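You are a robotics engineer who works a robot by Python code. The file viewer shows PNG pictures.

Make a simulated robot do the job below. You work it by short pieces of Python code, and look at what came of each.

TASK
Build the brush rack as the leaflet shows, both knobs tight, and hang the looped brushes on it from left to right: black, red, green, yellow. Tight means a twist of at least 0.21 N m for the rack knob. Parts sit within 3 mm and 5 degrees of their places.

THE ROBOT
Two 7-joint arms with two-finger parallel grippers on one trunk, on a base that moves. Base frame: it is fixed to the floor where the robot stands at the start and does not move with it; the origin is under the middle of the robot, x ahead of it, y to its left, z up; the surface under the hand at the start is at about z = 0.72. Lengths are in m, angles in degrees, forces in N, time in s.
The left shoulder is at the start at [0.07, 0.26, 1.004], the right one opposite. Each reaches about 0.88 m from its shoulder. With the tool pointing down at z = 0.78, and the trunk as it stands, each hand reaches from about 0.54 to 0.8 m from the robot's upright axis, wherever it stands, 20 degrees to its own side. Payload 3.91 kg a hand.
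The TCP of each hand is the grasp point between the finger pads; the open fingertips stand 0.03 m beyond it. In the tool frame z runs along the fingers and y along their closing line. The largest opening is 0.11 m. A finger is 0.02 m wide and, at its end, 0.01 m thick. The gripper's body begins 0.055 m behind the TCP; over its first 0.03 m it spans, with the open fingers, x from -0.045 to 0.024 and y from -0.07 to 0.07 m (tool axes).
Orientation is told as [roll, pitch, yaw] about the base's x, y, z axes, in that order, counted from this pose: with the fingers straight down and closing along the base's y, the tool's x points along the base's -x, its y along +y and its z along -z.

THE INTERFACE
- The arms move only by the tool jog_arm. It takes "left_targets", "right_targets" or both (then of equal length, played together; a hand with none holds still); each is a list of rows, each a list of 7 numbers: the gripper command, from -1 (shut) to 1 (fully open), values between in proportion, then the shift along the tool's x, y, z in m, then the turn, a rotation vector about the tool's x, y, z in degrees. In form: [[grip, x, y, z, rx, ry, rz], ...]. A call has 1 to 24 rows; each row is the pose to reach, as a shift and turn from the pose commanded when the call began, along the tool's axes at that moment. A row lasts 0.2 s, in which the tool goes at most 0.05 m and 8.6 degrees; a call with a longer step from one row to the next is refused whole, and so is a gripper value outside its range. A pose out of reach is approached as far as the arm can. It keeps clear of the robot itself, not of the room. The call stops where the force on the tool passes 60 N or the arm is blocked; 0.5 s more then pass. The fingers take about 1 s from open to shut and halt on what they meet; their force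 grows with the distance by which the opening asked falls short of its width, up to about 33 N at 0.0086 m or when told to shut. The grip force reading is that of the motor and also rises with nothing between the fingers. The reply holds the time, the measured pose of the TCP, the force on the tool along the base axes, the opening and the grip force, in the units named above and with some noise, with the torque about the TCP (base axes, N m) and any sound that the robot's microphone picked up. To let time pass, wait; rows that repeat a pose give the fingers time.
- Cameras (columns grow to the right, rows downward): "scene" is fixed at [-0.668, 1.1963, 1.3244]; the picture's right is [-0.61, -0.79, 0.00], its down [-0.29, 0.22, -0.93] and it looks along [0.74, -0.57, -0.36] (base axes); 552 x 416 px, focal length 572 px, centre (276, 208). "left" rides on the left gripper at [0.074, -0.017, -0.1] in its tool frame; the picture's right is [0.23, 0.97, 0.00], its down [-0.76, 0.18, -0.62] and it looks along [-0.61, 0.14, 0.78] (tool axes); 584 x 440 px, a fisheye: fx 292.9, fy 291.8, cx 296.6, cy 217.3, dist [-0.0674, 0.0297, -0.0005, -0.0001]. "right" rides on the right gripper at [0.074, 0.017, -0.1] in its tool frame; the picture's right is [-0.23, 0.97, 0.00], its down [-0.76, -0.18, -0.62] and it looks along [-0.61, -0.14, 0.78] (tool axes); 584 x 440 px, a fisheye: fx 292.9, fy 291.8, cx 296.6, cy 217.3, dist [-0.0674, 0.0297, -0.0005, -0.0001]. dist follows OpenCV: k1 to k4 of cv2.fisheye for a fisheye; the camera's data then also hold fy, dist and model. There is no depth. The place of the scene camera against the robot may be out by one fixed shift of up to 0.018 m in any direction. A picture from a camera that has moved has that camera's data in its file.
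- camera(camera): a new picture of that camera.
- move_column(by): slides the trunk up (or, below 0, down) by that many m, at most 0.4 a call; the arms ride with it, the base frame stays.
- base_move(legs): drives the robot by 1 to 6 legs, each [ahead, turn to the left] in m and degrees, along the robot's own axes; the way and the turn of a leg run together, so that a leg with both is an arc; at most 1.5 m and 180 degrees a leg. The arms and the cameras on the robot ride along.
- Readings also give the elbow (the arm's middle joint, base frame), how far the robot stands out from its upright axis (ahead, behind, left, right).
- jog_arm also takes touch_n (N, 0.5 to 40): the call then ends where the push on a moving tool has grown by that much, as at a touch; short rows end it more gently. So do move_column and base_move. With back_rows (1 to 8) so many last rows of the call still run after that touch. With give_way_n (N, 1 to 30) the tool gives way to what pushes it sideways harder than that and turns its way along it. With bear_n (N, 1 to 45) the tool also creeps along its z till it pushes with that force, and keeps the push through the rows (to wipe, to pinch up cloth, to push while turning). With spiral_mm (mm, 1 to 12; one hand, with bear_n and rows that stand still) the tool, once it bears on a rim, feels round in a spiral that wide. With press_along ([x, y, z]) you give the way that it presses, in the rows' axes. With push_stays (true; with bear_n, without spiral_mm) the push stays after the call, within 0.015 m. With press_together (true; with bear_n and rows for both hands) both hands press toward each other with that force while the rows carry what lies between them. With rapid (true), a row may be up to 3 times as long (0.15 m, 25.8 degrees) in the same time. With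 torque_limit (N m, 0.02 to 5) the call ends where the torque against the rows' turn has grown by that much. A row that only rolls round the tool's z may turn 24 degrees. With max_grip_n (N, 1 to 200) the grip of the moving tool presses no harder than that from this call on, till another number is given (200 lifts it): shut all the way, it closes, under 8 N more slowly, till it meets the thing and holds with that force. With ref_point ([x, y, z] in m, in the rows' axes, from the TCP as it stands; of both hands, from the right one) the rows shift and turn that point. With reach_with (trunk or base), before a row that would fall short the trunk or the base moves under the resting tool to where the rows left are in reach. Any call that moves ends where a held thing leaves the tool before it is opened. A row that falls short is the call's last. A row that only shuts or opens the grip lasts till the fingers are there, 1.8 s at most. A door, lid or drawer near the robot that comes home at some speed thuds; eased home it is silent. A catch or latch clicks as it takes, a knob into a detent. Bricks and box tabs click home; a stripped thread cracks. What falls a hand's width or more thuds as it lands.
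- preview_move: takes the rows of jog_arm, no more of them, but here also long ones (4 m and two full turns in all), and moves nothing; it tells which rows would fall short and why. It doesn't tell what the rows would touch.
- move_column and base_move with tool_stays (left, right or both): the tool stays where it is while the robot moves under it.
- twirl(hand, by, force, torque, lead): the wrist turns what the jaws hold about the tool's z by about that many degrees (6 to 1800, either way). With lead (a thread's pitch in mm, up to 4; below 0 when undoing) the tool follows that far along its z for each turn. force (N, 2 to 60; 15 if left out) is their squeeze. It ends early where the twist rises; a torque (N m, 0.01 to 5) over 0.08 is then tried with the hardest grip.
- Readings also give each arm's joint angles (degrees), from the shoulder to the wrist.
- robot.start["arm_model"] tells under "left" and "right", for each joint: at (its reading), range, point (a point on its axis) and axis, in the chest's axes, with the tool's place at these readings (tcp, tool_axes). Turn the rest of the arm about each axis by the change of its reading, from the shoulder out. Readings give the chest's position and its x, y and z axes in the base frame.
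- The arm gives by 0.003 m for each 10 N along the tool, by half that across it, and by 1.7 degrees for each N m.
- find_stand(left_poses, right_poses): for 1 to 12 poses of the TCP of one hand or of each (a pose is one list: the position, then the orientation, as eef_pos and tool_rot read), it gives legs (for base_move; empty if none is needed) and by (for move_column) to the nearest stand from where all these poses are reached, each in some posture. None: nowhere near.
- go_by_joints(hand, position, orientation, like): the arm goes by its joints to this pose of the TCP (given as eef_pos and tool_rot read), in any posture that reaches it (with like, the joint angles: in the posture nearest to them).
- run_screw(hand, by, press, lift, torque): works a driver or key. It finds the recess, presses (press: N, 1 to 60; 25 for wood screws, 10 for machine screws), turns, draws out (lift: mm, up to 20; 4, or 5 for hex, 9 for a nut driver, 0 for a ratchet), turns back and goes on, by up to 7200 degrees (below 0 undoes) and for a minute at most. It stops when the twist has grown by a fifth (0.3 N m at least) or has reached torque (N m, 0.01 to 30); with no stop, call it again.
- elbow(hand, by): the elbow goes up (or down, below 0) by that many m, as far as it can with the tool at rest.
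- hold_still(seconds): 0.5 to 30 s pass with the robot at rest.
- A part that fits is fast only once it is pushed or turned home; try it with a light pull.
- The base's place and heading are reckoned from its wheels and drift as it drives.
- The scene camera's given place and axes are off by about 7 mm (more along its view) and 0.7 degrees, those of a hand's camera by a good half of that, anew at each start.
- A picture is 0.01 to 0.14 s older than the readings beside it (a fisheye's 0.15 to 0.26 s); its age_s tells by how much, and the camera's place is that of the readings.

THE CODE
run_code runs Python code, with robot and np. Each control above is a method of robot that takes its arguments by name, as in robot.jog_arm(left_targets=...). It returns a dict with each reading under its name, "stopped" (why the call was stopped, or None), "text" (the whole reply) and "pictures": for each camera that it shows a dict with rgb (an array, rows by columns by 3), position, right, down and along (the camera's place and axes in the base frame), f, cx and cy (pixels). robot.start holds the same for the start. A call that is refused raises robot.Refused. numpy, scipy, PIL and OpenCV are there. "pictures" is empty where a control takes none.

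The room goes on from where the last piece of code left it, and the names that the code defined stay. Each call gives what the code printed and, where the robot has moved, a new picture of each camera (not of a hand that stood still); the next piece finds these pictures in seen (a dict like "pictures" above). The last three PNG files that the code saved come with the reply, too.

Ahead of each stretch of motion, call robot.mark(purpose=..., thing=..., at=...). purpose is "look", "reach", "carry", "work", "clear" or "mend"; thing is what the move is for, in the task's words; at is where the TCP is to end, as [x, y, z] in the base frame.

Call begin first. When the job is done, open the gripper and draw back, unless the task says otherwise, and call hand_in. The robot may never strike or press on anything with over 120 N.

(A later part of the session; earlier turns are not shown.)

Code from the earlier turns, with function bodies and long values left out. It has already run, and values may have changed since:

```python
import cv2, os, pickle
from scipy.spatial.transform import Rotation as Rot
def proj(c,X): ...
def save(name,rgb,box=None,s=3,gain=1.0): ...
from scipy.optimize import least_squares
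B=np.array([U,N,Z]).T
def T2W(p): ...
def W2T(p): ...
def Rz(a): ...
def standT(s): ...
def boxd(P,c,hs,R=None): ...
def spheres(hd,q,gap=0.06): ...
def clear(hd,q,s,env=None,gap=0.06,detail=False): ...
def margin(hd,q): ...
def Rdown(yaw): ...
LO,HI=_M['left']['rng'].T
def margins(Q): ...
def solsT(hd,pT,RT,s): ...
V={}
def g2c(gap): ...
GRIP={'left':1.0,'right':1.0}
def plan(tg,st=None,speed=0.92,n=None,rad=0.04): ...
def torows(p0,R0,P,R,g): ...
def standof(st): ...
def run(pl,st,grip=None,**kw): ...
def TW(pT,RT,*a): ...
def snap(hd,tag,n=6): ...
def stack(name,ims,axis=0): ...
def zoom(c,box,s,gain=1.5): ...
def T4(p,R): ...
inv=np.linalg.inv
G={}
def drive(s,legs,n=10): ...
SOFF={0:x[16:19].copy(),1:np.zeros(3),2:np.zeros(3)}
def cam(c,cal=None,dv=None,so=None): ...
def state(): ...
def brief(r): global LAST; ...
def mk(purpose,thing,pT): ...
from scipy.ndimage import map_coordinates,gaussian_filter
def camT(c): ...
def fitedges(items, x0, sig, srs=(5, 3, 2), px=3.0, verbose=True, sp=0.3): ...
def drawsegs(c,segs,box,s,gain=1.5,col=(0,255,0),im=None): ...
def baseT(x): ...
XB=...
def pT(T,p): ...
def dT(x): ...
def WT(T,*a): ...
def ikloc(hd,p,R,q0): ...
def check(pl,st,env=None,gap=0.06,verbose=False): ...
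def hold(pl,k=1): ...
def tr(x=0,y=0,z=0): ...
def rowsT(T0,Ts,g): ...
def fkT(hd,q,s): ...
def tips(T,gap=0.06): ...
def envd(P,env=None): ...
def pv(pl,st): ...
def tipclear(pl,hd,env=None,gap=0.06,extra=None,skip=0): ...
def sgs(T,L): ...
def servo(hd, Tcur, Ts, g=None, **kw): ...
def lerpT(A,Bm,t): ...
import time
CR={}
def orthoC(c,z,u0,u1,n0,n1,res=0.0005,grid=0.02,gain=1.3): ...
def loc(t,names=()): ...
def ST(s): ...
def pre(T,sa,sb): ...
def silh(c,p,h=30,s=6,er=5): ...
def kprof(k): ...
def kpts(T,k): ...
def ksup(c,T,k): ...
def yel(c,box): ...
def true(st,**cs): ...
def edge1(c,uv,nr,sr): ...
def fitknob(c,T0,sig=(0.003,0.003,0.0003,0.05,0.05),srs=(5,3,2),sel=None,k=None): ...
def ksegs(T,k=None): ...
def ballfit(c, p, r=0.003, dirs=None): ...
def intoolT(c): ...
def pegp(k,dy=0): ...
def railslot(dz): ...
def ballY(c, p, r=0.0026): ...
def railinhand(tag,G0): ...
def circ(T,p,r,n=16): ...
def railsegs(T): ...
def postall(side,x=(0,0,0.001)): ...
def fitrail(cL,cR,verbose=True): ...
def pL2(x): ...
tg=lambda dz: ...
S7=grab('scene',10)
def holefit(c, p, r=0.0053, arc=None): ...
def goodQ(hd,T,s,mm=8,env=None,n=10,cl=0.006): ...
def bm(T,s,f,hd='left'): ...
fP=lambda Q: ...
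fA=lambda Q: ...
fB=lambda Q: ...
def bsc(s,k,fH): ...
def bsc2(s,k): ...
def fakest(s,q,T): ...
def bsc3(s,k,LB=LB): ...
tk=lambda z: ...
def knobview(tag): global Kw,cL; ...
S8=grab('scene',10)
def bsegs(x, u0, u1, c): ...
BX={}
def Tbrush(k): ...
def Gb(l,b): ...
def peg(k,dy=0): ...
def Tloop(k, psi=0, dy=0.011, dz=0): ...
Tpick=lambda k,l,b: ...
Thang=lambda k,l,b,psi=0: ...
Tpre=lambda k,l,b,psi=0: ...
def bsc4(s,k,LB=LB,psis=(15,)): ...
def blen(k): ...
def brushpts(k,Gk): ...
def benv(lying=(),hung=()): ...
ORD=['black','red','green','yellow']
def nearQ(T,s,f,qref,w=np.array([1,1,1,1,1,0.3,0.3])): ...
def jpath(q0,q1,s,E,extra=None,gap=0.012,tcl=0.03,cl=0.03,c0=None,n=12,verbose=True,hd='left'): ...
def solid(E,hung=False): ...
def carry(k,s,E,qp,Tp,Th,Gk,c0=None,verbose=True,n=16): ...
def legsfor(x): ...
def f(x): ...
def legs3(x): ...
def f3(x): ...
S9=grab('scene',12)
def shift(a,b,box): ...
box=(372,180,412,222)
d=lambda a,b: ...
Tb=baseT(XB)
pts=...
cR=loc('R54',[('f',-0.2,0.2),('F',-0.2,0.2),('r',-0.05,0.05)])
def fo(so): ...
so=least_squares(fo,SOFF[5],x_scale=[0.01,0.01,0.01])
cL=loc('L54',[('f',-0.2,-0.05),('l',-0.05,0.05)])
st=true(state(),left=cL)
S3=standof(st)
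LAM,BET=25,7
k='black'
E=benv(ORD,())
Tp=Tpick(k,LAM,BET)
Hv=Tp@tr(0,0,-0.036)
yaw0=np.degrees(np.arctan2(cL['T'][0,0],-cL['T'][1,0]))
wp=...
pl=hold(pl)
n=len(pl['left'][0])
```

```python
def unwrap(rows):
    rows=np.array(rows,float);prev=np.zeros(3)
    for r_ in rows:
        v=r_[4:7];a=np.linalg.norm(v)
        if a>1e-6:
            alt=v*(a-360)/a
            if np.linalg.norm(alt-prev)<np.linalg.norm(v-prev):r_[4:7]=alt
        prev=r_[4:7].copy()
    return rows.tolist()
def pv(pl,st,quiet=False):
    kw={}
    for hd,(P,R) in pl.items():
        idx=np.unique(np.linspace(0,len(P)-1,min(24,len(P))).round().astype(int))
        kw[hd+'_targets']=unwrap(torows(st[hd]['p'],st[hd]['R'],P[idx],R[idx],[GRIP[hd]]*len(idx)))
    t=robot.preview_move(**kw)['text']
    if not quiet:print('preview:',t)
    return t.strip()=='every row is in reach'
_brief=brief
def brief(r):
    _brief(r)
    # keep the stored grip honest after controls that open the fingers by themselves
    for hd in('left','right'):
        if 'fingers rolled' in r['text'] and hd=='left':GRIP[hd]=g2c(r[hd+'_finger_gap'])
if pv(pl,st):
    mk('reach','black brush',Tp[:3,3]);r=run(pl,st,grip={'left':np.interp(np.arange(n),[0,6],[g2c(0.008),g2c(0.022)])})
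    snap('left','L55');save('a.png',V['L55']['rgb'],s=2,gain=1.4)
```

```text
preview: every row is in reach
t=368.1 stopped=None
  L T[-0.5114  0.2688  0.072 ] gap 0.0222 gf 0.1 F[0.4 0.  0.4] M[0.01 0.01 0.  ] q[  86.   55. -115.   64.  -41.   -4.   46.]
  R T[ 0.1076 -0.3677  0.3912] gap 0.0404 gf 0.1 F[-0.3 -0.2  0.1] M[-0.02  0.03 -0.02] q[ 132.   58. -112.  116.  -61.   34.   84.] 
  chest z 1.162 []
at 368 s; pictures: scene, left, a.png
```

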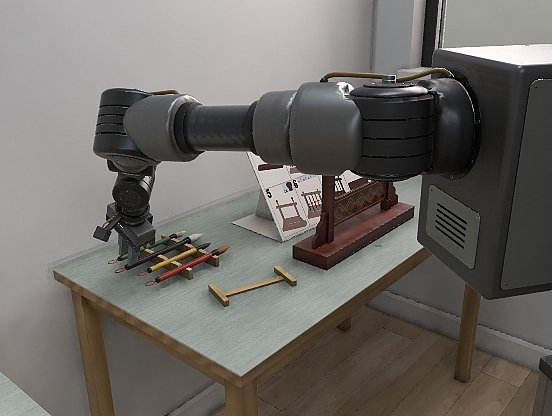

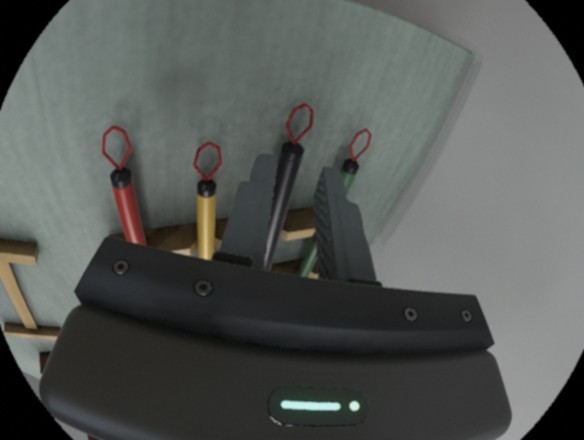

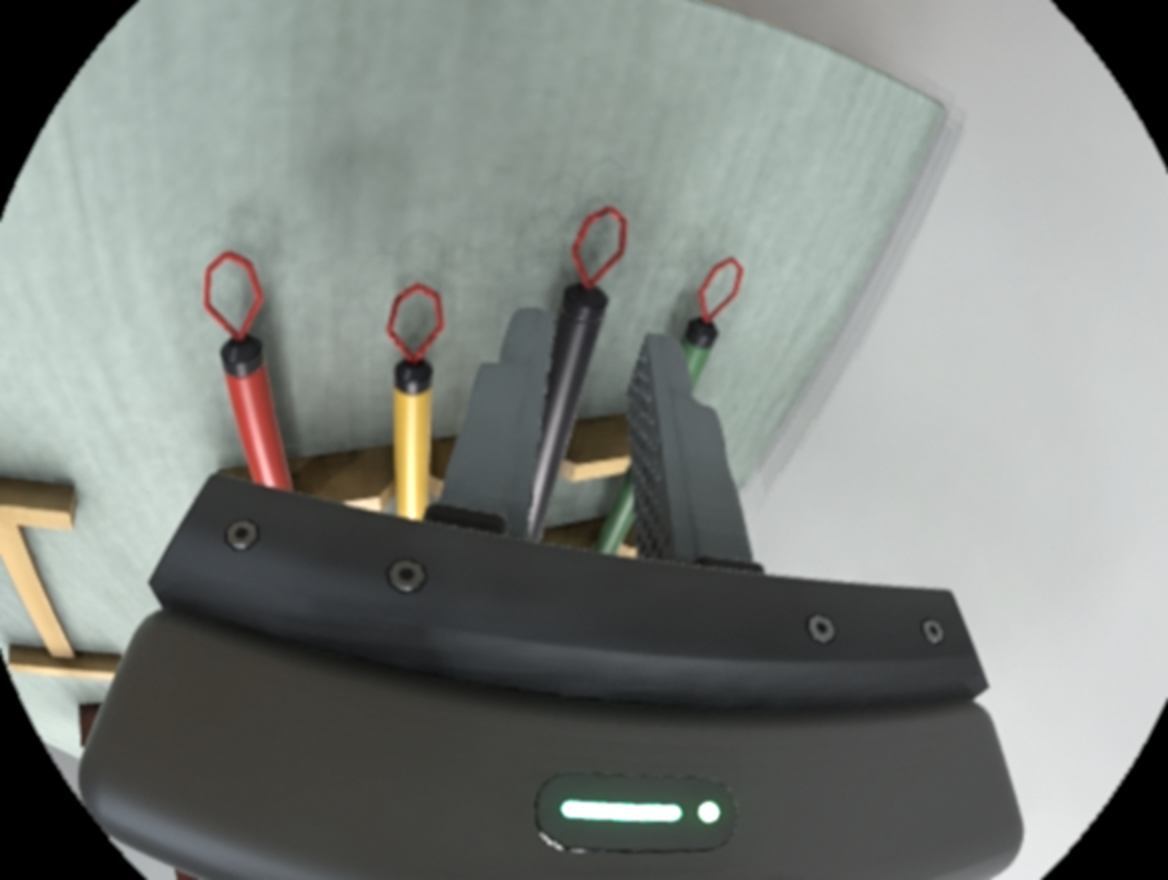

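```python
cL=loc('L55');print(cL['T'].round(4),Hv.round(4))
for k,(u0,u1) in dict(black=(-0.513,-0.49),red=(-0.505,-0.47),green=(-0.497,-0.485),yellow=(-0.49,-0.45)).items():
    it=[(cL,(lambda x,c=cL:bsegs(x,u0,u1,c)),False)]+[(CR[t],(lambda x,c=CR[t]:bsegs(x,u0,-0.455,c)+bsegs(x,-0.42,-0.385,c)),True) for t in('L2','R20','R21')]
    fitedges(it,BX[k],[0.003,0.02,0.004,0.001],srs=(3,2,1.5));print('  was',BX[k].round(4))
stack('a.png',[orthoC(cL,0.0203,-0.56,-0.46,0.165,0.36,0.0002,0.01,1.5)],1)
```

```text
L55 {'table': 26} tex only [ 0.71  0.76  1.71  0.1   0.09 -0.1 ] all [ 0.71  0.76  1.71  0.1   0.09 -0.1 ] res tex 0.16 edge -1.00
[[-0.9923  0.0098  0.1237 -0.5126]
 [ 0.0612  0.9055  0.4198  0.2683]
 [-0.1079  0.4242 -0.8991  0.0715]
 [ 0.      0.      0.      1.    ]] [[-0.9919  0.0109  0.1269 -0.5094]
 [ 0.0634  0.9062  0.418   0.264 ]
 [-0.1105  0.4226 -0.8996  0.0729]
 [ 0.      0.      0.      1.    ]]
x [ 0.2877 -0.0147  0.0207  0.0063] 
+- [0.0002 0.0017 0.0002 0.0001] [(15, 0.14), (30, 0.06), (22, 0.14), (24, 0.12)]
  was [ 0.2876 -0.012   0.0207  0.0062]
x [ 0.1876 -0.0177  0.0198  0.0059] 
+- [0.0001 0.0024 0.0001 0.0001] [(25, 0.06), (21, 0.11), (16, 0.05), (17, 0.06)]
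  was [ 0.1874 -0.0181  0.0201  0.006 ]
x [ 0.3383 -0.0108  0.0189  0.0055] 
+- [0.0004 0.004  0.0003 0.0001] [(5, 0.27), (11, 0.29), (12, 0.09), (16, 0.07)]
  was [ 0.3368 -0.022   0.0198  0.0057]
x [ 0.2376 -0.0097  0.0202  0.0055] 
+- [0.0001 0.003  0.0003 0.0001] [(9, 0.18), (11, 0.13), (13, 0.11), (12, 0.08)]
  was [ 0.238  -0.0136  0.0203  0.0052]
at 368 s; pictures: a.png
```

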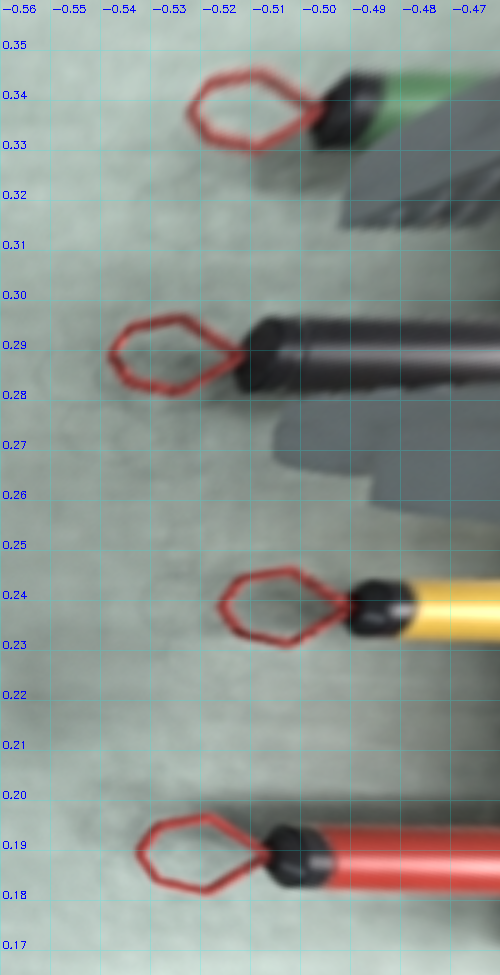

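```python
BX['black']=np.array([0.2877,-0.0147,0.0206,0.0063]);BX['red']=np.array([0.1876,-0.0177,0.0200,0.0059]);BX['green']=np.array([0.3373,-0.015,0.0199,0.0056]);BX['yellow']=np.array([0.2378,-0.012,0.0202,0.0054])
LOOPU=dict(black=-0.5367,red=-0.5307,green=-0.5207,yellow=-0.5145);DG=0.035
LP_=np.array([(-0.0145,0,0),(-0.002,0.0076,0),(0.0072,0.0053,0),(0.0112,0,0),(0.0072,-0.0053,0),(-0.002,-0.0076,0),(-0.0145,0,0)])
def loopsegs(T):return sgs(T,list(zip(LP_[:-1],LP_[1:])))
def handlesegs(T,c,r,a=-0.022,b=-0.045):
    p,q=pT(T,(a,0,0)),pT(T,(b,0,0));v=np.cross(q-p,p-c['position']);v/=np.linalg.norm(v);return [(p+v*r,q+v*r),(p-v*r,q-v*r)]
def fitloop(c,T0,sig,srs=(4,2.5,1.5),skip=()):
    g=c['rgb'];red=cv2.GaussianBlur(((g[...,0]-g[...,1])/(g[...,0]+g[...,1]+8)).astype(np.float32),(0,0),0.6);x=np.zeros(6);sig=np.array(sig,float);ts=np.array([0.25,0.5,0.75])
    Pl=np.concatenate([a+(b-a)*ts[:,None] for i,(a,b) in enumerate(zip(LP_[:-1],LP_[1:])) if i not in skip]);Dl=np.concatenate([np.repeat([b-a],3,0) for i,(a,b) in enumerate(zip(LP_[:-1],LP_[1:])) if i not in skip])
    W_=lambda x,P_:P_@(T0@dT(x))[:3,:3].T+(T0@dT(x))[:3,3]
    for sr in srs:
        uv=proj(c,W_(x,Pl));t=proj(c,W_(x,Pl+Dl*0.01))-uv;t/=np.linalg.norm(t,axis=1)[:,None];nr=np.c_[-t[:,1],t[:,0]];s=np.arange(-sr-3,sr+3.01,0.25)
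        q=uv[:,None]+nr[:,None]*s[None,:,None];pr=map_coordinates(red,[q[...,1],q[...,0]],order=1);rid=pr[:,12:-12]-0.5*(pr[:,:-24]+pr[:,24:]);i=(rid*np.exp(-0.5*(s[12:-12]/(2*sr))**2)).argmax(1);ok=rid[np.arange(len(i)),i]>0.03;e=uv+nr*s[12:-12][i][:,None]
        f=lambda x:((proj(c,W_(x,Pl))-e)*nr).sum(1)[ok]
        x=least_squares(lambda x:np.r_[np.sign(f(x))*np.sqrt(2*np.log1p((f(x)/0.4)**2/2)),x/sig],x,x_scale=sig).x
    print('loop',(x*[1e3,1e3,1e3,1,1,1]).round(1),ok.sum(),'res %.2f'%np.median(np.abs(f(x))));return T0@dT(x)
for kk in ORD:fitloop(cL,Tbrush(kk),(0.002,0.002,0.0002,10,0.3,0.5))
k='black';Tp=Tpick(k,LAM,BET);Tc=cL['T'];Ts=[Tp@tr(0,0,-d) for d in(0.028,0.02,0.012,0.006,0.002,0,0)]
t_=robot.preview_move(left_targets=rowsT(Tc,Ts,GRIP['left']))['text'];print(t_)
if t_.strip()=='every row is in reach':
    mk('reach','black brush',Tp[:3,3]);r=servo('left',Tc,Ts,touch_n=3)
    snap('left','L56');cL=loc('L56');Tl_=fitloop(cL,Tbrush(k),(0.002,0.002,0.0003,3,0.3,0.5))
    print('grip point in tool',(pT(inv(cL['T'])@Tl_,(-DG,0,0))*1e3).round(1),'lowest finger corner',min(pT(cL['T'],(a,b*0.021,0.03))[2] for a in(-0.01,0.01) for b in(-1,1)).round(4))
    box=(230,70,370,280);stack('a.png',[zoom(cL,box,5,1.8),drawsegs(cL,loopsegs(Tl_)+handlesegs(Tl_,cL,BX[k][3]),box,5,1.8)],1)
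```

```text
loop [-6.5 -0.3  0.   7.1  0.  -0. ] 5 res 0.30
loop [-4.1  0.1  0.  -2.7  0.   0. ] 3 res 0.07
loop [-9.5 -0.3  0.1  1.3  0.1  0.1] 11 res 0.27
loop [-3.  -0.5  0.  -2.5  0.   0. ] 2 res 0.07
every row is in reach
t=370.1 stopped=None
  L T[-0.5029  0.2784  0.0417] gap 0.0222 gf 0.0 F[ 0.7 -0.9  0.3] M[ 0.04  0.04 -0.02] q[  81.   50. -114.   57.  -38.   -1.   45.]
  R T[ 0.1076 -0.3677  0.3912] gap 0.0404 gf 0.1 F[ 0.  -0.8 -0.5] M[ 0.01  0.02 -0.01] q[ 132.   58. -112.  116.  -61.   34.   84.] 
  chest z 1.162 []
L56 {'table': 26} tex only [ 0.84 -1.02  0.12 -0.1  -0.01 -0.16] all [ 0.84 -1.02  0.12 -0.1  -0.01 -0.16] res tex 0.17 edge -1.00
loop [-1.7 -0.8  0.  -0.5  0.   0. ] 2 res 0.04
grip point in tool [-0.3  0.9 22.6] lowest finger corner 0.0036
at 370 s; pictures: scene, left, a.png
```

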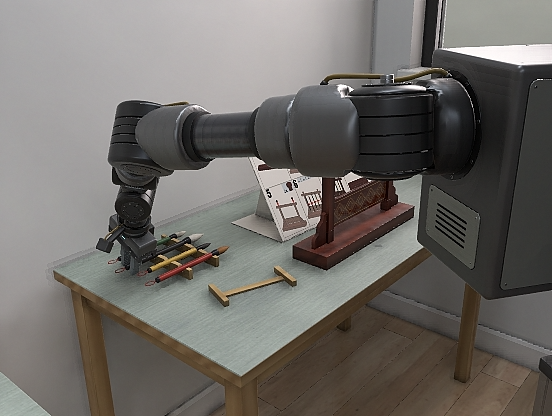

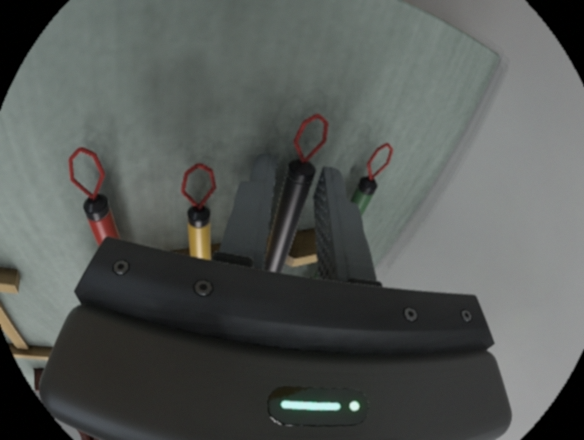

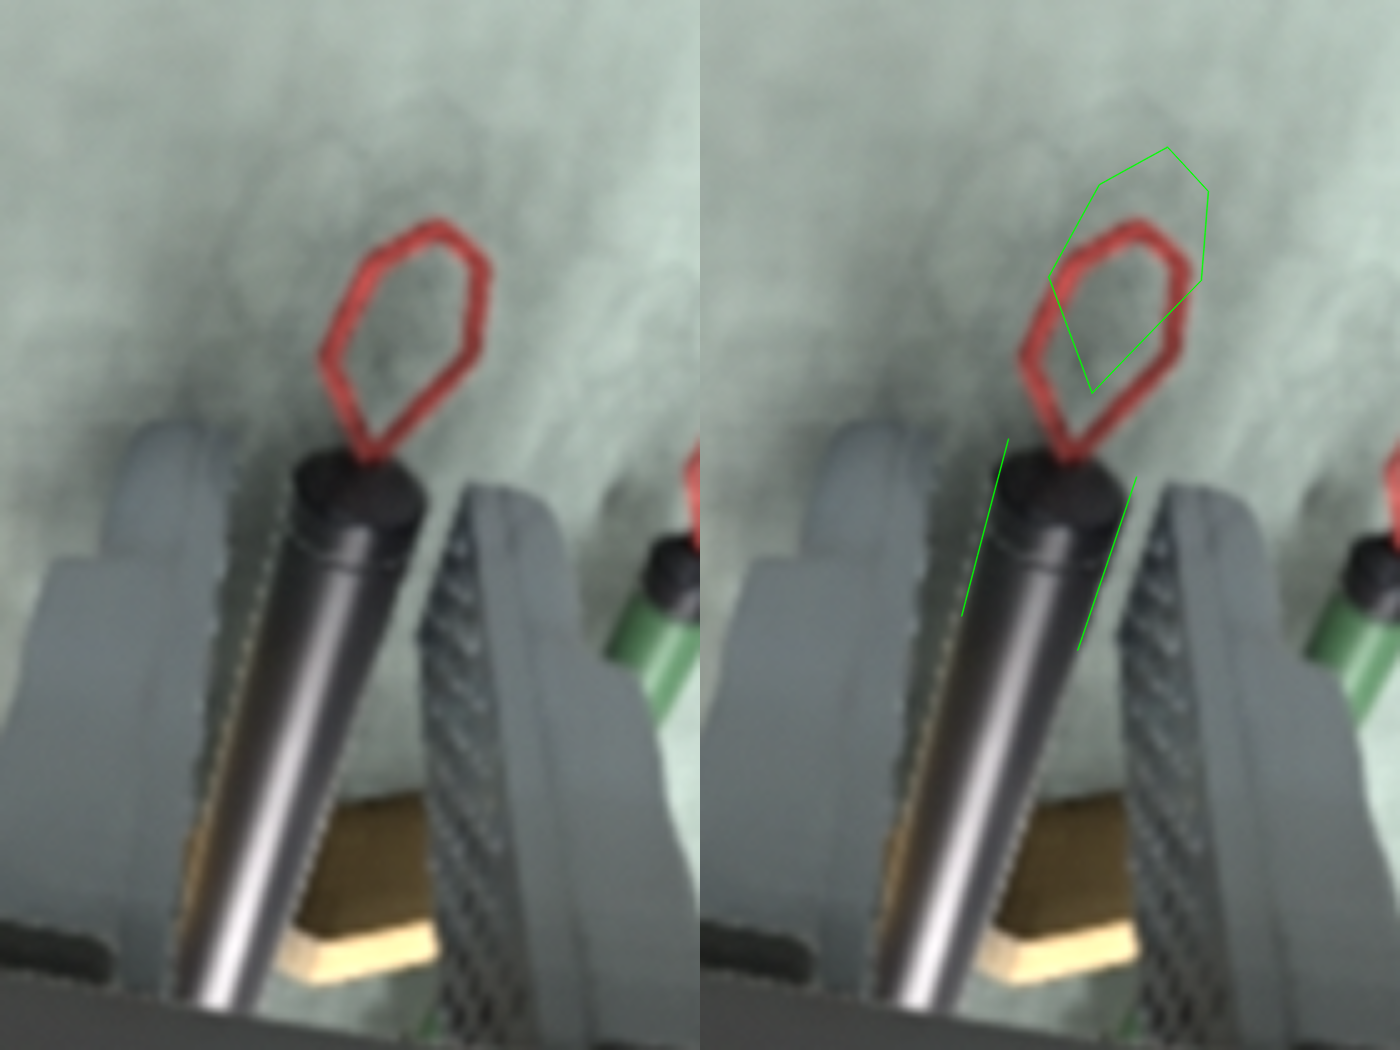

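```python
LOOPU={k_:v+0.010 for k_,v in LOOPU.items()};TIPU=dict(black=-0.276,red=-0.286,green=-0.290,yellow=-0.299)
c55=loc('L55')
for kk in ORD:fitloop(c55,Tbrush(kk),(0.002,0.002,0.0002,10,0.3,0.5));fitloop(cL,Tbrush(kk),(0.002,0.002,0.0002,10,0.3,0.5))
Tl_=fitloop(cL,Tbrush(k),(0.002,0.002,0.0003,3,0.3,0.5));gp=pT(inv(cL['T'])@Tl_,(-DG,0,0));print('grip point in tool',(gp*1e3).round(1))
hs=fitedges([(cL,lambda x:handlesegs(Tl_@tr(0,x[0],0),cL,x[1],-0.022,-0.05),False)],[0,0.0063],[0.002,0.0005],srs=(3,2))
stack('a.png',[drawsegs(cL,loopsegs(Tl_)+handlesegs(Tl_,cL,BX[k][3]),box,5,1.8)],1)
```

```text
L55 {'table': 26} tex only [ 0.71  0.76  1.71  0.1   0.09 -0.1 ] all [ 0.71  0.76  1.71  0.1   0.09 -0.1 ] res tex 0.16 edge -1.00
loop [ 0.1  0.   0.  -0.7  0.  -0.1] 18 res 0.03
loop [ 0.4 -0.5  0.   1.3  0.1  0. ] 18 res 0.22
loop [ 0.3 -0.3  0.1  1.1  0.1  0.1] 18 res 0.23
loop [ 0.5 -2.1  0.1  0.5  0.1  0.2] 18 res 0.25
loop [-0.3  0.   0.  -0.9  0.  -0.1] 18 res 0.15
loop [ 0.3 -0.  -0.   0.5  0.1  0.1] 18 res 0.02
loop [ 0.2 -0.2  0.   1.3  0.1 -0.1] 18 res 0.22
loop [ 0.6 -1.3 -0.1  2.2 -0.   0.1] 18 res 0.17
loop [ 0.4 -0.5  0.1  1.1  0.1 -0. ] 18 res 0.18
grip point in tool [-8.1  0.6 23.3]
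x [-0.0004  0.0062] 
+- [0.0001 0.0001] [(24, 0.09)]
at 370 s; pictures: a.png
```

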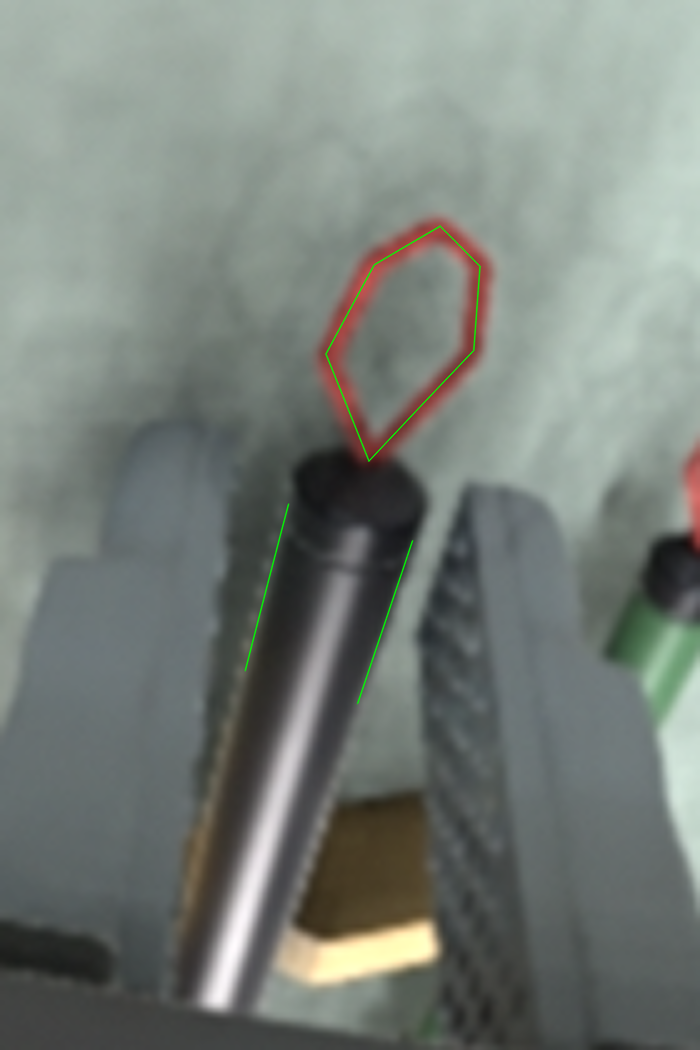

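```python
mk('reach','black brush',Tpick(k,LAM,BET)[:3,3]);v=[-0.008,0.0008,0.0015,0,0,0];gh=g2c(0.0065)
r=robot.jog_arm(left_targets=[[g2c(0.022),*v],[g2c(0.019),*v],[gh,*v]]);GRIP['left']=gh;brief(r)
def inhand(tag,k,G0,sig=(0.003,0.001,0.0015,8,1.0,1.0),show='a.png'):
    # brush frame in the tool frame, from the loop and the handle
    ct=intoolT(camT(tag));T=fitloop(ct,inv(G0),sig,srs=(5,3,2,1.5));print('  grip point',(pT(T,(-DG,0,0))*1e3).round(1),'loop',(T[:3,3]*1e3).round(1))
    if show:stack(show,[drawsegs(ct,loopsegs(T)+handlesegs(T,ct,BX[k][3]),(230,50,370,260),4,1.8)],1)
    return inv(T)
snap('left','L57');cL=loc('L57');Tl_=fitloop(cL,Tbrush(k),(0.002,0.002,0.0005,8,0.3,0.5));G['black']=inv(Tl_)@cL['T'];G['black']=inhand('L57',k,G['black'],sig=(0.001,0.0005,0.0005,3,0.3,0.3))
```

```text
t=371.1 stopped=None
  L T[-0.4931  0.2789  0.0413] gap 0.0130 gf 22.3 F[ 0.2 -0.1 -0.3] M[-0.04 -0.02  0.01] q[  81.   50. -114.   56.  -38.   -1.   46.]
  R T[ 0.1077 -0.3677  0.3911] gap 0.0404 gf 0.1 F[0.6 1.3 0.3] M[0.   0.02 0.  ] q[ 132.   58. -112.  116.  -61.   34.   84.] 
  chest z 1.162 []
L57 {'table': 27} tex only [ 0.46 -0.4   0.4   0.06  0.06 -0.17] all [ 0.46 -0.4   0.4   0.06  0.06 -0.17] res tex 0.22 edge -1.00
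loop [ 0.5  0.1  0.3  0.3  0.1 -0. ] 18 res 0.22
loop [0.1 0.1 0.2 0.3 0.1 0. ] 18 res 0.22
  grip point [ 0.4 -0.4 22.3] loop [35.2 -0.4 18.1]
at 371 s; pictures: scene, left, a.png
```

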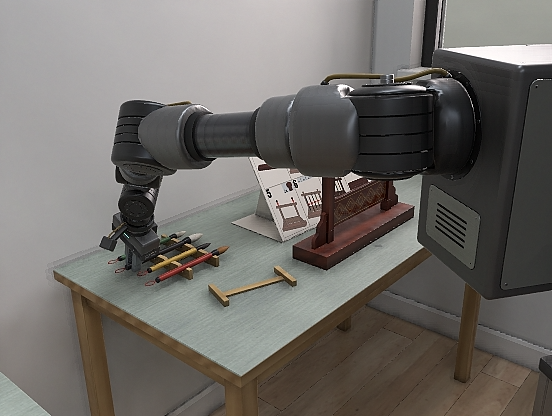

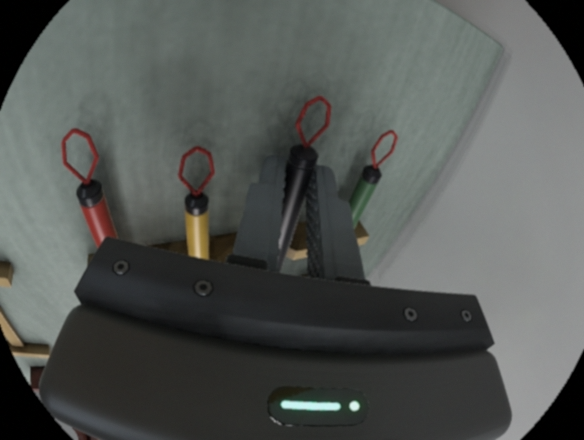

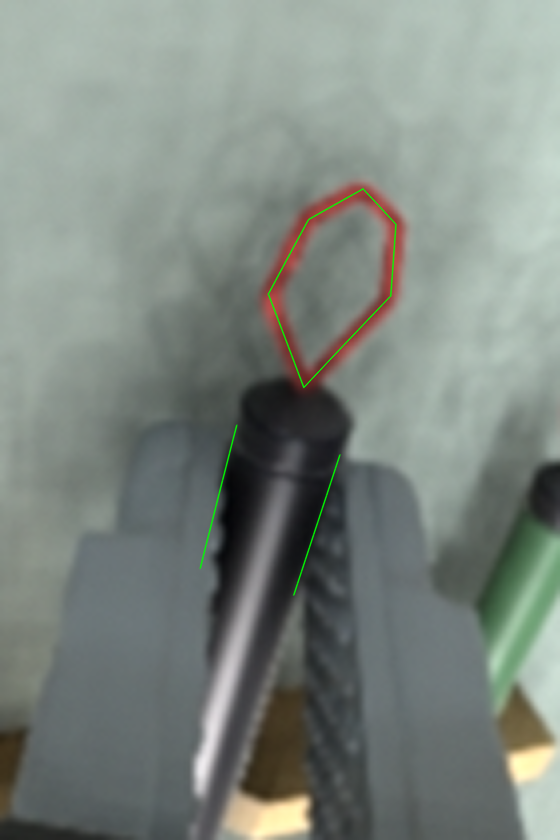

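```python
def pathsearch(st,pre_,mids,post,E,extra,gap,ntry=120,seed=0,rs=10,ps=0.02,tcl=0.03,cl=0.03,s0=2,s1=3,tail=(),speed=0.95,keep=12):
    # pre_/post: fixed poses, mids: poses to vary; returns the best paths by rows, clearance and joint room
    rg=np.random.default_rng(seed);s=standof(st);t_,Rs=standT(s);tp=tips(np.eye(4),gap);ex=tp if extra is None else np.r_[tp,np.array(extra)]
    def ev(x):
        wp=[WT(a,0.02) for a in pre_]+[WT(T4(M[:3,3]+d[:3],Rot.from_rotvec(d[3:],degrees=True).as_matrix()@M[:3,:3]),0.15) for M,d in zip(mids,x)]+[WT(a,0.03) for a in post]
        pl,_=plan({'left':wp},st,speed=speed);P,R=pl['left'];q=st['left']['q'].copy();n=len(P);c=n*1.0;mm=99;tc=9;ac=9;mx=0
        Ts=[T4(W2T(p),B.T@r_) for p,r_ in zip(P,R)]
        for i,T in enumerate(Ts):
            qn,ok=ikloc('left',Rs.T@(T[:3,3]-t_),Rs.T@T[:3,:3],q)
            if not ok:c+=20
            dq=np.abs(qn-q).max();mx=max(mx,dq);q=qn;m=margin('left',q);mm=min(mm,m);c+=0.03*max(0,14-m)**2+0.03*max(0,dq-11)**2
            a=clear('left',q,s,E,gap)[0];ac=min(ac,a);c+=(max(0,cl-a)*150)**2
            if s0<=i<n-s1:
                Tm=lerpT(Ts[i-1],T,0.5);d=envd(np.r_[ex@T[:3,:3].T+T[:3,3],ex@Tm[:3,:3].T+Tm[:3,3]],E)[0];tc=min(tc,d);c+=(max(0,tcl-d)*200)**2
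        c+=0.002*max(0,abs(q[4])-25)**2*(q[5]<-60)
        return c,dict(n=n,mm=round(mm),mx=round(mx),arm=round(ac,3),tips=round(tc,3),q=q.round(0).tolist()),pl
    x=np.zeros((len(mids),6));b=ev(x);out=[b]
    for it in range(ntry):
        xx=x+rg.normal(size=x.shape)*([ps]*3+[rs]*3)*(rg.random(x.shape)<0.5)*(1 if it<ntry/2 else 0.5);e=ev(xx)
        if e[0]<b[0]:b=e;x=xx
        out.append(e)
    out.sort(key=lambda e:e[0]);print('best %.1f'%b[0],b[1],x.round(2).tolist());return out[:keep]
def withtail(pl,Ts):
    P,R=pl['left'];idx=np.unique(np.linspace(0,len(P)-1,min(len(P),24-len(Ts))).round().astype(int));return {'left':(np.r_[P[idx],[T2W(T[:3,3]) for T in Ts]],np.r_[R[idx],[B@T[:3,:3] for T in Ts]])}
st=true(state(),left=cL);k='black';PSI=12;E=benv(ORD[1:],());Gk=G[k];bp=brushpts(k,Gk)
Th=Tloop(k,PSI,-0.016)@Gk;Tl=tr(0,-0.004,0.04)@cL['T'];Ta=tr(-0.02,-0.025,0.008)@Th
def mid(p,t):T=lerpT(Tl,Ta,t);T[:3,3]=p;return T
t0=time.time();C=pathsearch(st,[Tl],[mid((-0.43,0.12,0.17),0.3),mid((-0.29,-0.05,0.28),0.65)],[Ta,Th],E,bp,0.013,ntry=150);print(time.time()-t0)
tail=[Tloop(k,PSI,0.011)@Gk,Tloop(k,PSI,0.011,-0.008)@Gk,Tloop(k,PSI,0.011,-0.008)@Gk@tr(0,0,-0.04)]
for c in C[:4]:print(round(c[0],1),c[1],pv(withtail(c[2],tail),st))
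```

```text
best 136.1 {'n': 24, 'mm': 0, 'mx': 18, 'arm': np.float64(0.049), 'tips': np.float64(0.036), 'q': [116.0, -23.0, -147.0, 113.0, -84.0, -56.0, 67.0]} [[0.02, -0.06, 0.03, -18.61, 2.82, -36.88], [0.09, -0.04, -0.03, -47.84, 17.87, -39.0]]
164.30922985076904
preview: left hand would fall short: row 18, 19, 20, 21, 22, 23, 24 (row 18: the arm would meet the robot's body; short by 0.004 m and 4.0 degrees; another posture of the arm reaches the last pose; with reach_with the robot looks for a place from which the rows are in reach)
136.1 {'n': 24, 'mm': 0, 'mx': 18, 'arm': np.float64(0.049), 'tips': np.float64(0.036), 'q': [116.0, -23.0, -147.0, 113.0, -84.0, -56.0, 67.0]} False
preview: left hand would fall short: row 18, 19, 20, 21, 22, 23, 24 (row 18: the arm would meet the robot's body; short by 0.003 m and 3.0 degrees; another posture of the arm reaches the last pose; with reach_with the robot looks for a place from which the rows are in reach)
136.1 {'n': 24, 'mm': 0, 'mx': 17, 'arm': np.float64(0.049), 'tips': np.float64(0.029), 'q': [116.0, -23.0, -147.0, 113.0, -84.0, -56.0, 67.0]} False
preview: left hand would fall short: row 18, 19, 20, 21, 22, 23, 24 (row 18: the arm would meet the robot's body; short by 0.004 m and 4.0 degrees; another posture of the arm reaches the last pose; with reach_with the robot looks for a place from which the rows are in reach)
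136.2 {'n': 24, 'mm': 0, 'mx': 18, 'arm': np.float64(0.049), 'tips': np.float64(0.036), 'q': [116.0, -23.0, -147.0, 113.0, -84.0, -56.0, 67.0]} False
preview: left hand would fall short: row 18, 19, 20, 21, 22, 23, 24 (row 18: the arm would meet the robot's body; short by 0.004 m and 4.0 degrees; another posture of the arm reaches the last pose; with reach_with the robot looks for a place from which the rows are in reach)
136.3 {'n': 24, 'mm': 0, 'mx': 18, 'arm': np.float64(0.049), 'tips': np.float64(0.036), 'q': [116.0, -23.0, -147.0, 113.0, -84.0, -56.0, 67.0]} False
at 371 s; pictures: scene
```

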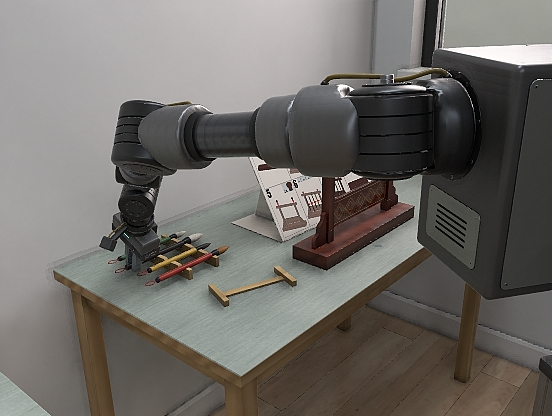

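```python
from scipy.special import comb
def jpath2(q0,q1,s,E,c0,extra=None,gap=0.013,tcl=0.035,cl=0.03,n=16,nfev=30,w=900):
    c0=np.array(c0,float);m=len(c0)+1;ts=np.linspace(0,1,n+1);W_=np.array([comb(m,i)*ts**i*(1-ts)**(m-i) for i in range(m+1)]).T
    Bz=lambda x:W_@np.r_[[q0],x.reshape(-1,7),[q1]];t_,Rs=standT(s);tp=tips(np.eye(4),gap);ex=tp if extra is None else np.r_[tp,np.array(extra)];Ev=list(E.values())
    def geo(Q):
        Ss=np.array([spheres('left',q,gap) for q in Q]);Ts=np.array([fkT('left',q,s) for q in Q]);Pw=t_+Ss[...,:3]@Rs.T;P_=np.einsum('nij,kj->nki',Ts[:,:3,:3],ex)+Ts[:,None,:3,3]
        A_=np.concatenate([Pw,P_],1);d=np.min([boxd(A_.reshape(-1,3),*v) for v in Ev],0).reshape(len(Q),-1);ns=Ss.shape[1]
        dc=(boxd(Ss[:,2:,:3].reshape(-1,3),(0.035,0,-0.035),(0.092,0.17,0.13)).reshape(len(Q),-1)-Ss[:,2:,3]).min(1)
        return np.minimum((d[:,:ns]-Ss[...,3]).min(1),dc),d[:,ns:].min(1),Ts
    ea,et,_=geo(np.array([q0,q1]));need=[np.minimum(c,np.minimum(e[0]+c*ts/0.3,e[1]+c*(1-ts)/0.3)) for e,c in((ea,cl),(et,tcl))]
    def f(x):
        Q=Bz(x);a,t,Ts=geo(Q);dp=np.diff(Ts[:,:3,3],axis=0)/0.05;dr=Rot.from_matrix(np.einsum('nji,njk->nik',Ts[:-1,:3,:3],Ts[1:,:3,:3])).as_rotvec(degrees=True)/8.6
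        return np.concatenate([dp.ravel(),dr.ravel(),np.diff(Q,axis=0).ravel()/22,np.clip(need[0]-a,0,None)*w,np.clip(need[1]-t,0,None)*w,np.clip(14-np.minimum(Q-LO,HI-Q),0,None).ravel()*0.3,np.clip(np.abs(Q[:,4])-15,0,None)*np.exp(-((Q[:,5]+90)/28)**2)*0.15])
    so=least_squares(f,c0.ravel(),x_scale=10,max_nfev=nfev);Q=Bz(so.x);a,t,Ts=geo(Q);print('  cost %.1f arm %.3f tips %.3f'%(so.cost,a[1:-1].min(),t[1:-1].min()),so.x.reshape(-1,7).round(0).tolist());return Q,list(Ts),so.x.reshape(-1,7)
QH=np.array([88,10,-110,100,-3,-90,-70.]);CP=[[80,70,-100,95,-42,-12,28],[90,65,-115,135,-15,-60,-10],[92,40,-122,140,0,-92,-48]]
s=standof(st);t0=time.time();ql=nearQ(Tl,s,fP,st['left']['q']);qa=nearQ(Ta,s,fB,QH);print(ql.round(0),qa.round(0))
Q,Ts,cp=jpath2(ql,qa,s,solid(E),CP,bp);print(time.time()-t0)
pl,_=plan({'left':[WT(Tl,0.02)]+[WT(T,0.03) for T in Ts[1:]]+[WT(Th)]},st,speed=0.95);check(pl,st,gap=0.013,env=E,verbose=True);tipclear(pl,'left',E,0.013,bp,skip=1);print(np.array([W2T(p) for p in pl['left'][0]]).round(3)[::2]);print(pv(withtail(pl,tail),st))
```

```text
[  86.   53. -113.   62.  -43.   -3.   46.] [  91.   18. -117.  125.   -7. -103.  -58.]
  cost 24.8 arm 0.035 tips 0.030 [[124.0, 104.0, -173.0, 156.0, 4.0, -66.0, 48.0], [71.0, 0.0, -81.0, 108.0, -13.0, -130.0, -31.0], [127.0, 97.0, -172.0, 146.0, -33.0, -92.0, 17.0]]
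11.23175597190857
    0 [  83.   51. -114.   59.  -40.   -2.   46.] 0.055 byellow 27
    1 [  87.   57. -114.   70.  -41.   -9.   45.] 0.080 byellow 27
    2 [  88.   64. -115.   82.  -36.  -21.   42.] 0.084 bred 13
    3 [  89.   68. -117.   95.  -31.  -32.   38.] 0.094 bred 27
    4 [  89.   70. -118.  104.  -26.  -44.   34.] 0.112 bred 27
    5 [  90.   70. -119.  112.  -21.  -55.   28.] 0.119 rest 11
    6 [  91.   68. -120.  117.  -17.  -65.   21.] 0.131 rest 11
    7 [  93.   65. -124.  121.  -11.  -74.   12.] 0.146 rest 11
    8 [ 101.   59. -135.  124.   -8.  -82.   11.] 0.159 rest 11
    9 [ 102.   56. -135.  126.  -10.  -89.    8.] 0.165 rail 23
    10 [ 103.   54. -135.  128.  -12.  -95.    3.] 0.154 rail 23
    11 [ 103.   52. -135.  129.  -14.  -99.   -2.] 0.151 rail 23
    12 [ 104.   52. -136.  130.  -16. -101.   -8.] 0.154 rail 23
    13 [ 104.   52. -136.  131.  -18. -102.  -14.] 0.155 rail 23
    14 [ 103.   49. -135.  132.  -18. -102.  -21.] 0.143 rail 23
    15 [ 102.   45. -133.  131.  -17. -101.  -28.] 0.116 rail 23
    16 [ 100.   40. -130.  130.  -15. -102.  -35.] 0.083 rail 25
    17 [  98.   35. -128.  129.  -13. -102.  -41.] 0.064 rail 25
    18 [  96.   30. -125.  129.  -11. -103.  -46.] 0.056 rail 28
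    19 [  94.   25. -122.  128.   -9. -104.  -51.] 0.064 rail 27
    20 [  92.   20. -119.  126.   -7. -104.  -56.] 0.084 rail 27
    21 [  92.   18. -118.  122.   -7. -100.  -57.] 0.082 rail 13
    22 [  92.   17. -118.  119.   -8.  -97.  -55.] 0.067 pegs 27
left rows 23 min margin 11 max step 13 clear 0.055 byellow/27 row 0 bad [] end q [  92.   17. -118.  119.   -8.  -97.  -55.]
  tips 0.003 brL row 18
[[-0.495  0.277  0.06 ]
 [-0.522  0.246  0.097]
 [-0.498  0.19   0.128]
 [-0.452  0.15   0.177]
 [-0.415  0.123  0.222]
 [-0.396  0.103  0.256]
 [-0.398  0.091  0.273]
 [-0.376  0.076  0.273]
 [-0.295  0.039  0.274]
 [-0.218 -0.014  0.277]
 [-0.148 -0.076  0.28 ]
 [-0.109 -0.068  0.272]]
preview: left hand would fall short: row 13, 14, 15, 16, 17, 18, 19, 20, 21, 22, 23, 24 (row 13: the arm would meet the robot's body; short by 0.009 m and 10.0 degrees; another posture of the arm reaches the last pose; with reach_with the robot looks for a place from which the rows are in reach)
False
at 371 s; pictures: scene
```

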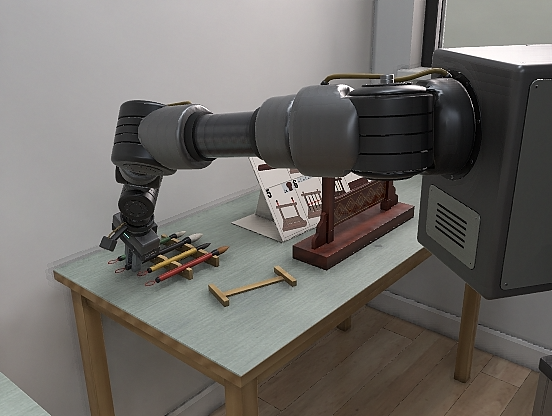

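```python
def show(T,s,f,ref):
    Q=solsT('left',T[:3,3],T[:3,:3],s)
    Q=Q[f(Q)] if len(Q) else Q
    if not len(Q):return 'none'
    q=Q[(np.abs(Q[:,4]-ref)+3*np.clip(14-margins(Q),0,None)).argmin()];return 'm%2.0f J2 %3.0f J4 %3.0f J5 %3.0f J6 %4.0f'%(margin('left',q),q[1],q[3],q[4],q[5])
fB2=lambda Q:(Q[:,5]<-20)&(Q[:,6]<60)&(Q[:,2]<-50)
for leg in((-0.06,0),(-0.1,0),(-0.14,0),(-0.1,-10),(-0.14,-12),(-0.18,-20),(-0.06,8)):
    H=drive(s,[leg])[-1];print(leg,np.round(H,3))
    for kk in ORD:print('   %-6s'%kk,'pick',show(Tpick(kk,LAM,BET),H,fP,-40),'| pre',show(Tpre(kk,LAM,BET,12),H,fB2,-15),'| hang',show(Thang(kk,LAM,BET,12),H,fB2,-15))
```

```text
(-0.06, 0) [ -0.432  -0.636 -35.468   1.162]
   black  pick m20 J2  33 J4  25 J5 -33 J6   20 | pre m28 J2  17 J4 108 J5 -15 J6  -87 | hang m26 J2  17 J4 105 J5 -14 J6  -82
   red    pick m33 J2  51 J4  72 J5 -40 J6  -12 | pre m33 J2  10 J4  96 J5 -15 J6  -82 | hang m31 J2  10 J4  93 J5 -15 J6  -77
   green  pick none | pre m25 J2   2 J4  82 J5 -14 J6  -76 | hang m25 J2   2 J4  78 J5 -15 J6  -70
   yellow pick m34 J2  43 J4  52 J5 -40 J6   -2 | pre m15 J2  -8 J4  63 J5 -15 J6  -67 | hang m15 J2  -8 J4  59 J5 -14 J6  -61
(-0.1, 0) [ -0.455  -0.669 -35.468   1.162]
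   black  pick none | pre m28 J2  15 J4 100 J5 -14 J6  -80 | hang m22 J2  14 J4  96 J5 -14 J6  -74
   red    pick m32 J2  45 J4  59 J5 -40 J6   -6 | pre m30 J2   7 J4  87 J5 -16 J6  -74 | hang m27 J2   7 J4  83 J5 -15 J6  -69
   green  pick none | pre m22 J2  -1 J4  71 J5 -15 J6  -67 | hang m21 J2  -2 J4  67 J5 -15 J6  -61
   yellow pick m28 J2  32 J4  30 J5 -40 J6    9 | pre m10 J2 -13 J4  49 J5 -14 J6  -56 | hang m10 J2 -13 J4  43 J5 -14 J6  -50
(-0.14, 0) [ -0.479  -0.701 -35.468   1.162]
   black  pick none | pre m24 J2  11 J4  91 J5 -14 J6  -72 | hang m17 J2   9 J4  87 J5 -15 J6  -66
   red    pick m32 J2  36 J4  41 J5 -40 J6    3 | pre m27 J2   4 J4  77 J5 -14 J6  -66 | hang m22 J2   3 J4  72 J5 -15 J6  -60
   green  pick none | pre m17 J2  -6 J4  59 J5 -15 J6  -58 | hang m16 J2  -7 J4  52 J5 -15 J6  -51
   yellow pick none | pre m 3 J2 -20 J4  26 J5 -10 J6  -42 | hang none
(-0.1, -10) [ -0.462  -0.663 -45.468   1.162]
   black  pick m23 J2  44 J4  25 J5 -33 J6   20 | pre m27 J2  27 J4 110 J5 -14 J6  -88 | hang m23 J2  27 J4 106 J5 -15 J6  -82
   red    pick m38 J2  63 J4  72 J5 -41 J6  -12 | pre m32 J2  21 J4  98 J5 -14 J6  -83 | hang m30 J2  21 J4  94 J5 -14 J6  -78
   green  pick none | pre m36 J2  13 J4  84 J5 -14 J6  -77 | hang m33 J2  13 J4  80 J5 -15 J6  -71
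   yellow pick m37 J2  54 J4  53 J5 -40 J6   -2 | pre m26 J2   3 J4  66 J5 -15 J6  -68 | hang m27 J2   4 J4  62 J5 -14 J6  -63
(-0.14, -12) [ -0.49   -0.692 -47.468   1.162]
   black  pick none | pre m27 J2  28 J4 104 J5 -14 J6  -82 | hang m20 J2  27 J4 100 J5 -15 J6  -77
   red    pick m36 J2  59 J4  63 J5 -40 J6   -8 | pre m32 J2  21 J4  91 J5 -14 J6  -77 | hang m26 J2  21 J4  87 J5 -16 J6  -71
   green  pick none | pre m35 J2  13 J4  76 J5 -14 J6  -70 | hang m30 J2  13 J4  72 J5 -15 J6  -65
   yellow pick m36 J2  48 J4  38 J5 -40 J6    5 | pre m25 J2   2 J4  56 J5 -15 J6  -60 | hang m24 J2   1 J4  50 J5 -15 J6  -54
(-0.18, -20) [ -0.525  -0.713 -55.468   1.162]
   black  pick none | pre m25 J2  35 J4 103 J5 -15 J6  -81 | hang m17 J2  34 J4  99 J5 -15 J6  -75
   red    pick m38 J2  66 J4  61 J5 -39 J6   -6 | pre m31 J2  29 J4  90 J5 -15 J6  -76 | hang m25 J2  28 J4  86 J5 -15 J6  -70
   green  pick none | pre m33 J2  20 J4  75 J5 -15 J6  -69 | hang m28 J2  20 J4  70 J5 -15 J6  -63
   yellow pick m32 J2  54 J4  34 J5 -40 J6    7 | pre m33 J2  10 J4  55 J5 -14 J6  -59 | hang m30 J2   9 J4  49 J5 -15 J6  -53
(-0.06, 8) [ -0.429  -0.638 -27.468   1.162]
   black  pick none | pre m29 J2   6 J4 101 J5 -15 J6  -81 | hang m24 J2   6 J4  97 J5 -15 J6  -75
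   red    pick m32 J2  37 J4  61 J5 -41 J6   -7 | pre m22 J2  -1 J4  88 J5 -14 J6  -75 | hang m22 J2  -1 J4  84 J5 -16 J6  -70
   green  pick none | pre m14 J2  -9 J4  72 J5 -14 J6  -68 | hang m14 J2  -9 J4  67 J5 -15 J6  -62
   yellow pick m30 J2  26 J4  34 J5 -40 J6    7 | pre m 2 J2 -21 J4  50 J5 -15 J6  -57 | hang m 2 J2 -21 J4  43 J5 -13 J6  -51
at 371 s; pictures: none, as the robot has not moved
```

```python
LEGB=[(-0.15,-13)];H=drive(s,LEGB)[-1];print(np.round(H,3))
Tl=tr(0,-0.01,0.085)@cL['T'];ql=nearQ(Tl,s,fP,st['left']['q']);T1=fkT('left',ql,H);print(T1[:3,3])
for s_ in drive(s,LEGB,4):T=fkT('left',ql,s_);print('%.3f %s'%envd(np.array(bp)@T[:3,:3].T+T[:3,3],E),'%.3f %s/%d'%clear('left',ql,s_,E,0.013),'%.3f %s/%d'%clear('right',st['right']['q'],s_,E))
def carrywp(T0,Th,lift=None,m1=(-0.36,0.03,0.25),m2=(-0.24,-0.095,0.295),f1=0.45,f2=0.85,y1=-15,y2=-12):
    Ta=tr(-0.025,-0.022,0.008)@Th;wp=[] if lift is None else [WT(lift,0.03)]
    for p,f_,y in((m1,f1,y1),(m2,f2,y2)):
        T=lerpT(T0,Th,f_);wp.append(WT(T4(p,Rz(y)@T[:3,:3]),0.15))
    return wp+[WT(Ta,0.04),WT(Th)]
Th=Tloop(k,PSI,-0.016)@Gk;stf=fakest(H,ql,T1)
for y1,y2 in((0,0),(-15,-12),(-30,-20)):
    pl,_=plan({'left':carrywp(T1,Th,y1=y1,y2=y2)},stf,speed=0.95);check(pl,stf,gap=0.013,env=E,verbose=(y1==-15));tipclear(pl,'left',E,0.013,bp)
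```

```text
[ -0.497  -0.699 -48.468   1.162]
[-0.4002  0.1579  0.127 ]
0.079 byellow 0.123 bred/27 0.291 chest/2
0.069 leaf 0.122 bred/27 0.291 chest/2
0.052 leaf 0.124 bred/27 0.291 chest/2
0.066 leaf 0.130 brest/27 0.291 chest/2
left rows 18 min margin 0 max step 17 clear 0.068 pegs/27 row 17 bad [10, 11, 12, 13, 14, 15] end q [ 109.    5. -146.   98.  -63.  -68.   28.]
  tips 0.004 brL row 4
    0 [  93.   57. -112.   71.  -49.   -8.   46.] 0.137 brest 27
    1 [  95.   58. -113.   78.  -50.  -14.   44.] 0.150 rest 13
    2 [  97.   60. -114.   86.  -50.  -20.   41.] 0.160 rest 11
    3 [ 100.   61. -115.   93.  -50.  -26.   37.] 0.167 rail 24
    4 [ 102.   62. -116.   99.  -50.  -31.   34.] 0.154 rail 23
    5 [ 104.   63. -117.  105.  -51.  -36.   29.] 0.144 rail 23
    6 [ 105.   63. -117.  110.  -51.  -42.   25.] 0.137 rail 23
    7 [ 106.   63. -118.  115.  -51.  -47.   22.] 0.131 rail 23
    8 [ 107.   61. -118.  119.  -52.  -52.   18.] 0.129 rail 23
    9 [ 107.   59. -119.  122.  -53.  -58.   16.] 0.130 rail 23
    10 [ 107.   55. -119.  125.  -56.  -63.   16.] 0.129 rail 25
    11 [ 107.   48. -120.  127.  -63.  -69.   21.] 0.127 rail 28
    12 [ 107.   37. -123.  127.  -83.  -73.   42.] 0.124 rail 28
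    13 [ 116.   15. -147.  125.  -84.  -72.   65.] 0.119 rail 28
    14 [ 114.    9. -147.  119.  -84.  -71.   60.] 0.104 rail 27
    15 [ 110.    3. -147.  108.  -84.  -68.   55.] 0.095 rail 27
    16 [ 109.    3. -146.  101.  -73.  -68.   38.] 0.080 rail 13
    17 [ 109.    5. -146.   98.  -63.  -68.   28.] 0.068 pegs 27
left rows 18 min margin 0 max step 24 clear 0.068 pegs/27 row 17 bad [13, 14, 15] end q [ 109.    5. -146.   98.  -63.  -68.   28.]
  tips 0.004 brL row 3
left rows 19 min margin 5 max step 44 clear 0.067 pegs/27 row 18 bad [] end q [  80.   31. -113.   99.   52.  -76. -118.]
  tips 0.007 brL row 3
at 371 s; pictures: none, as the robot has not moved
```

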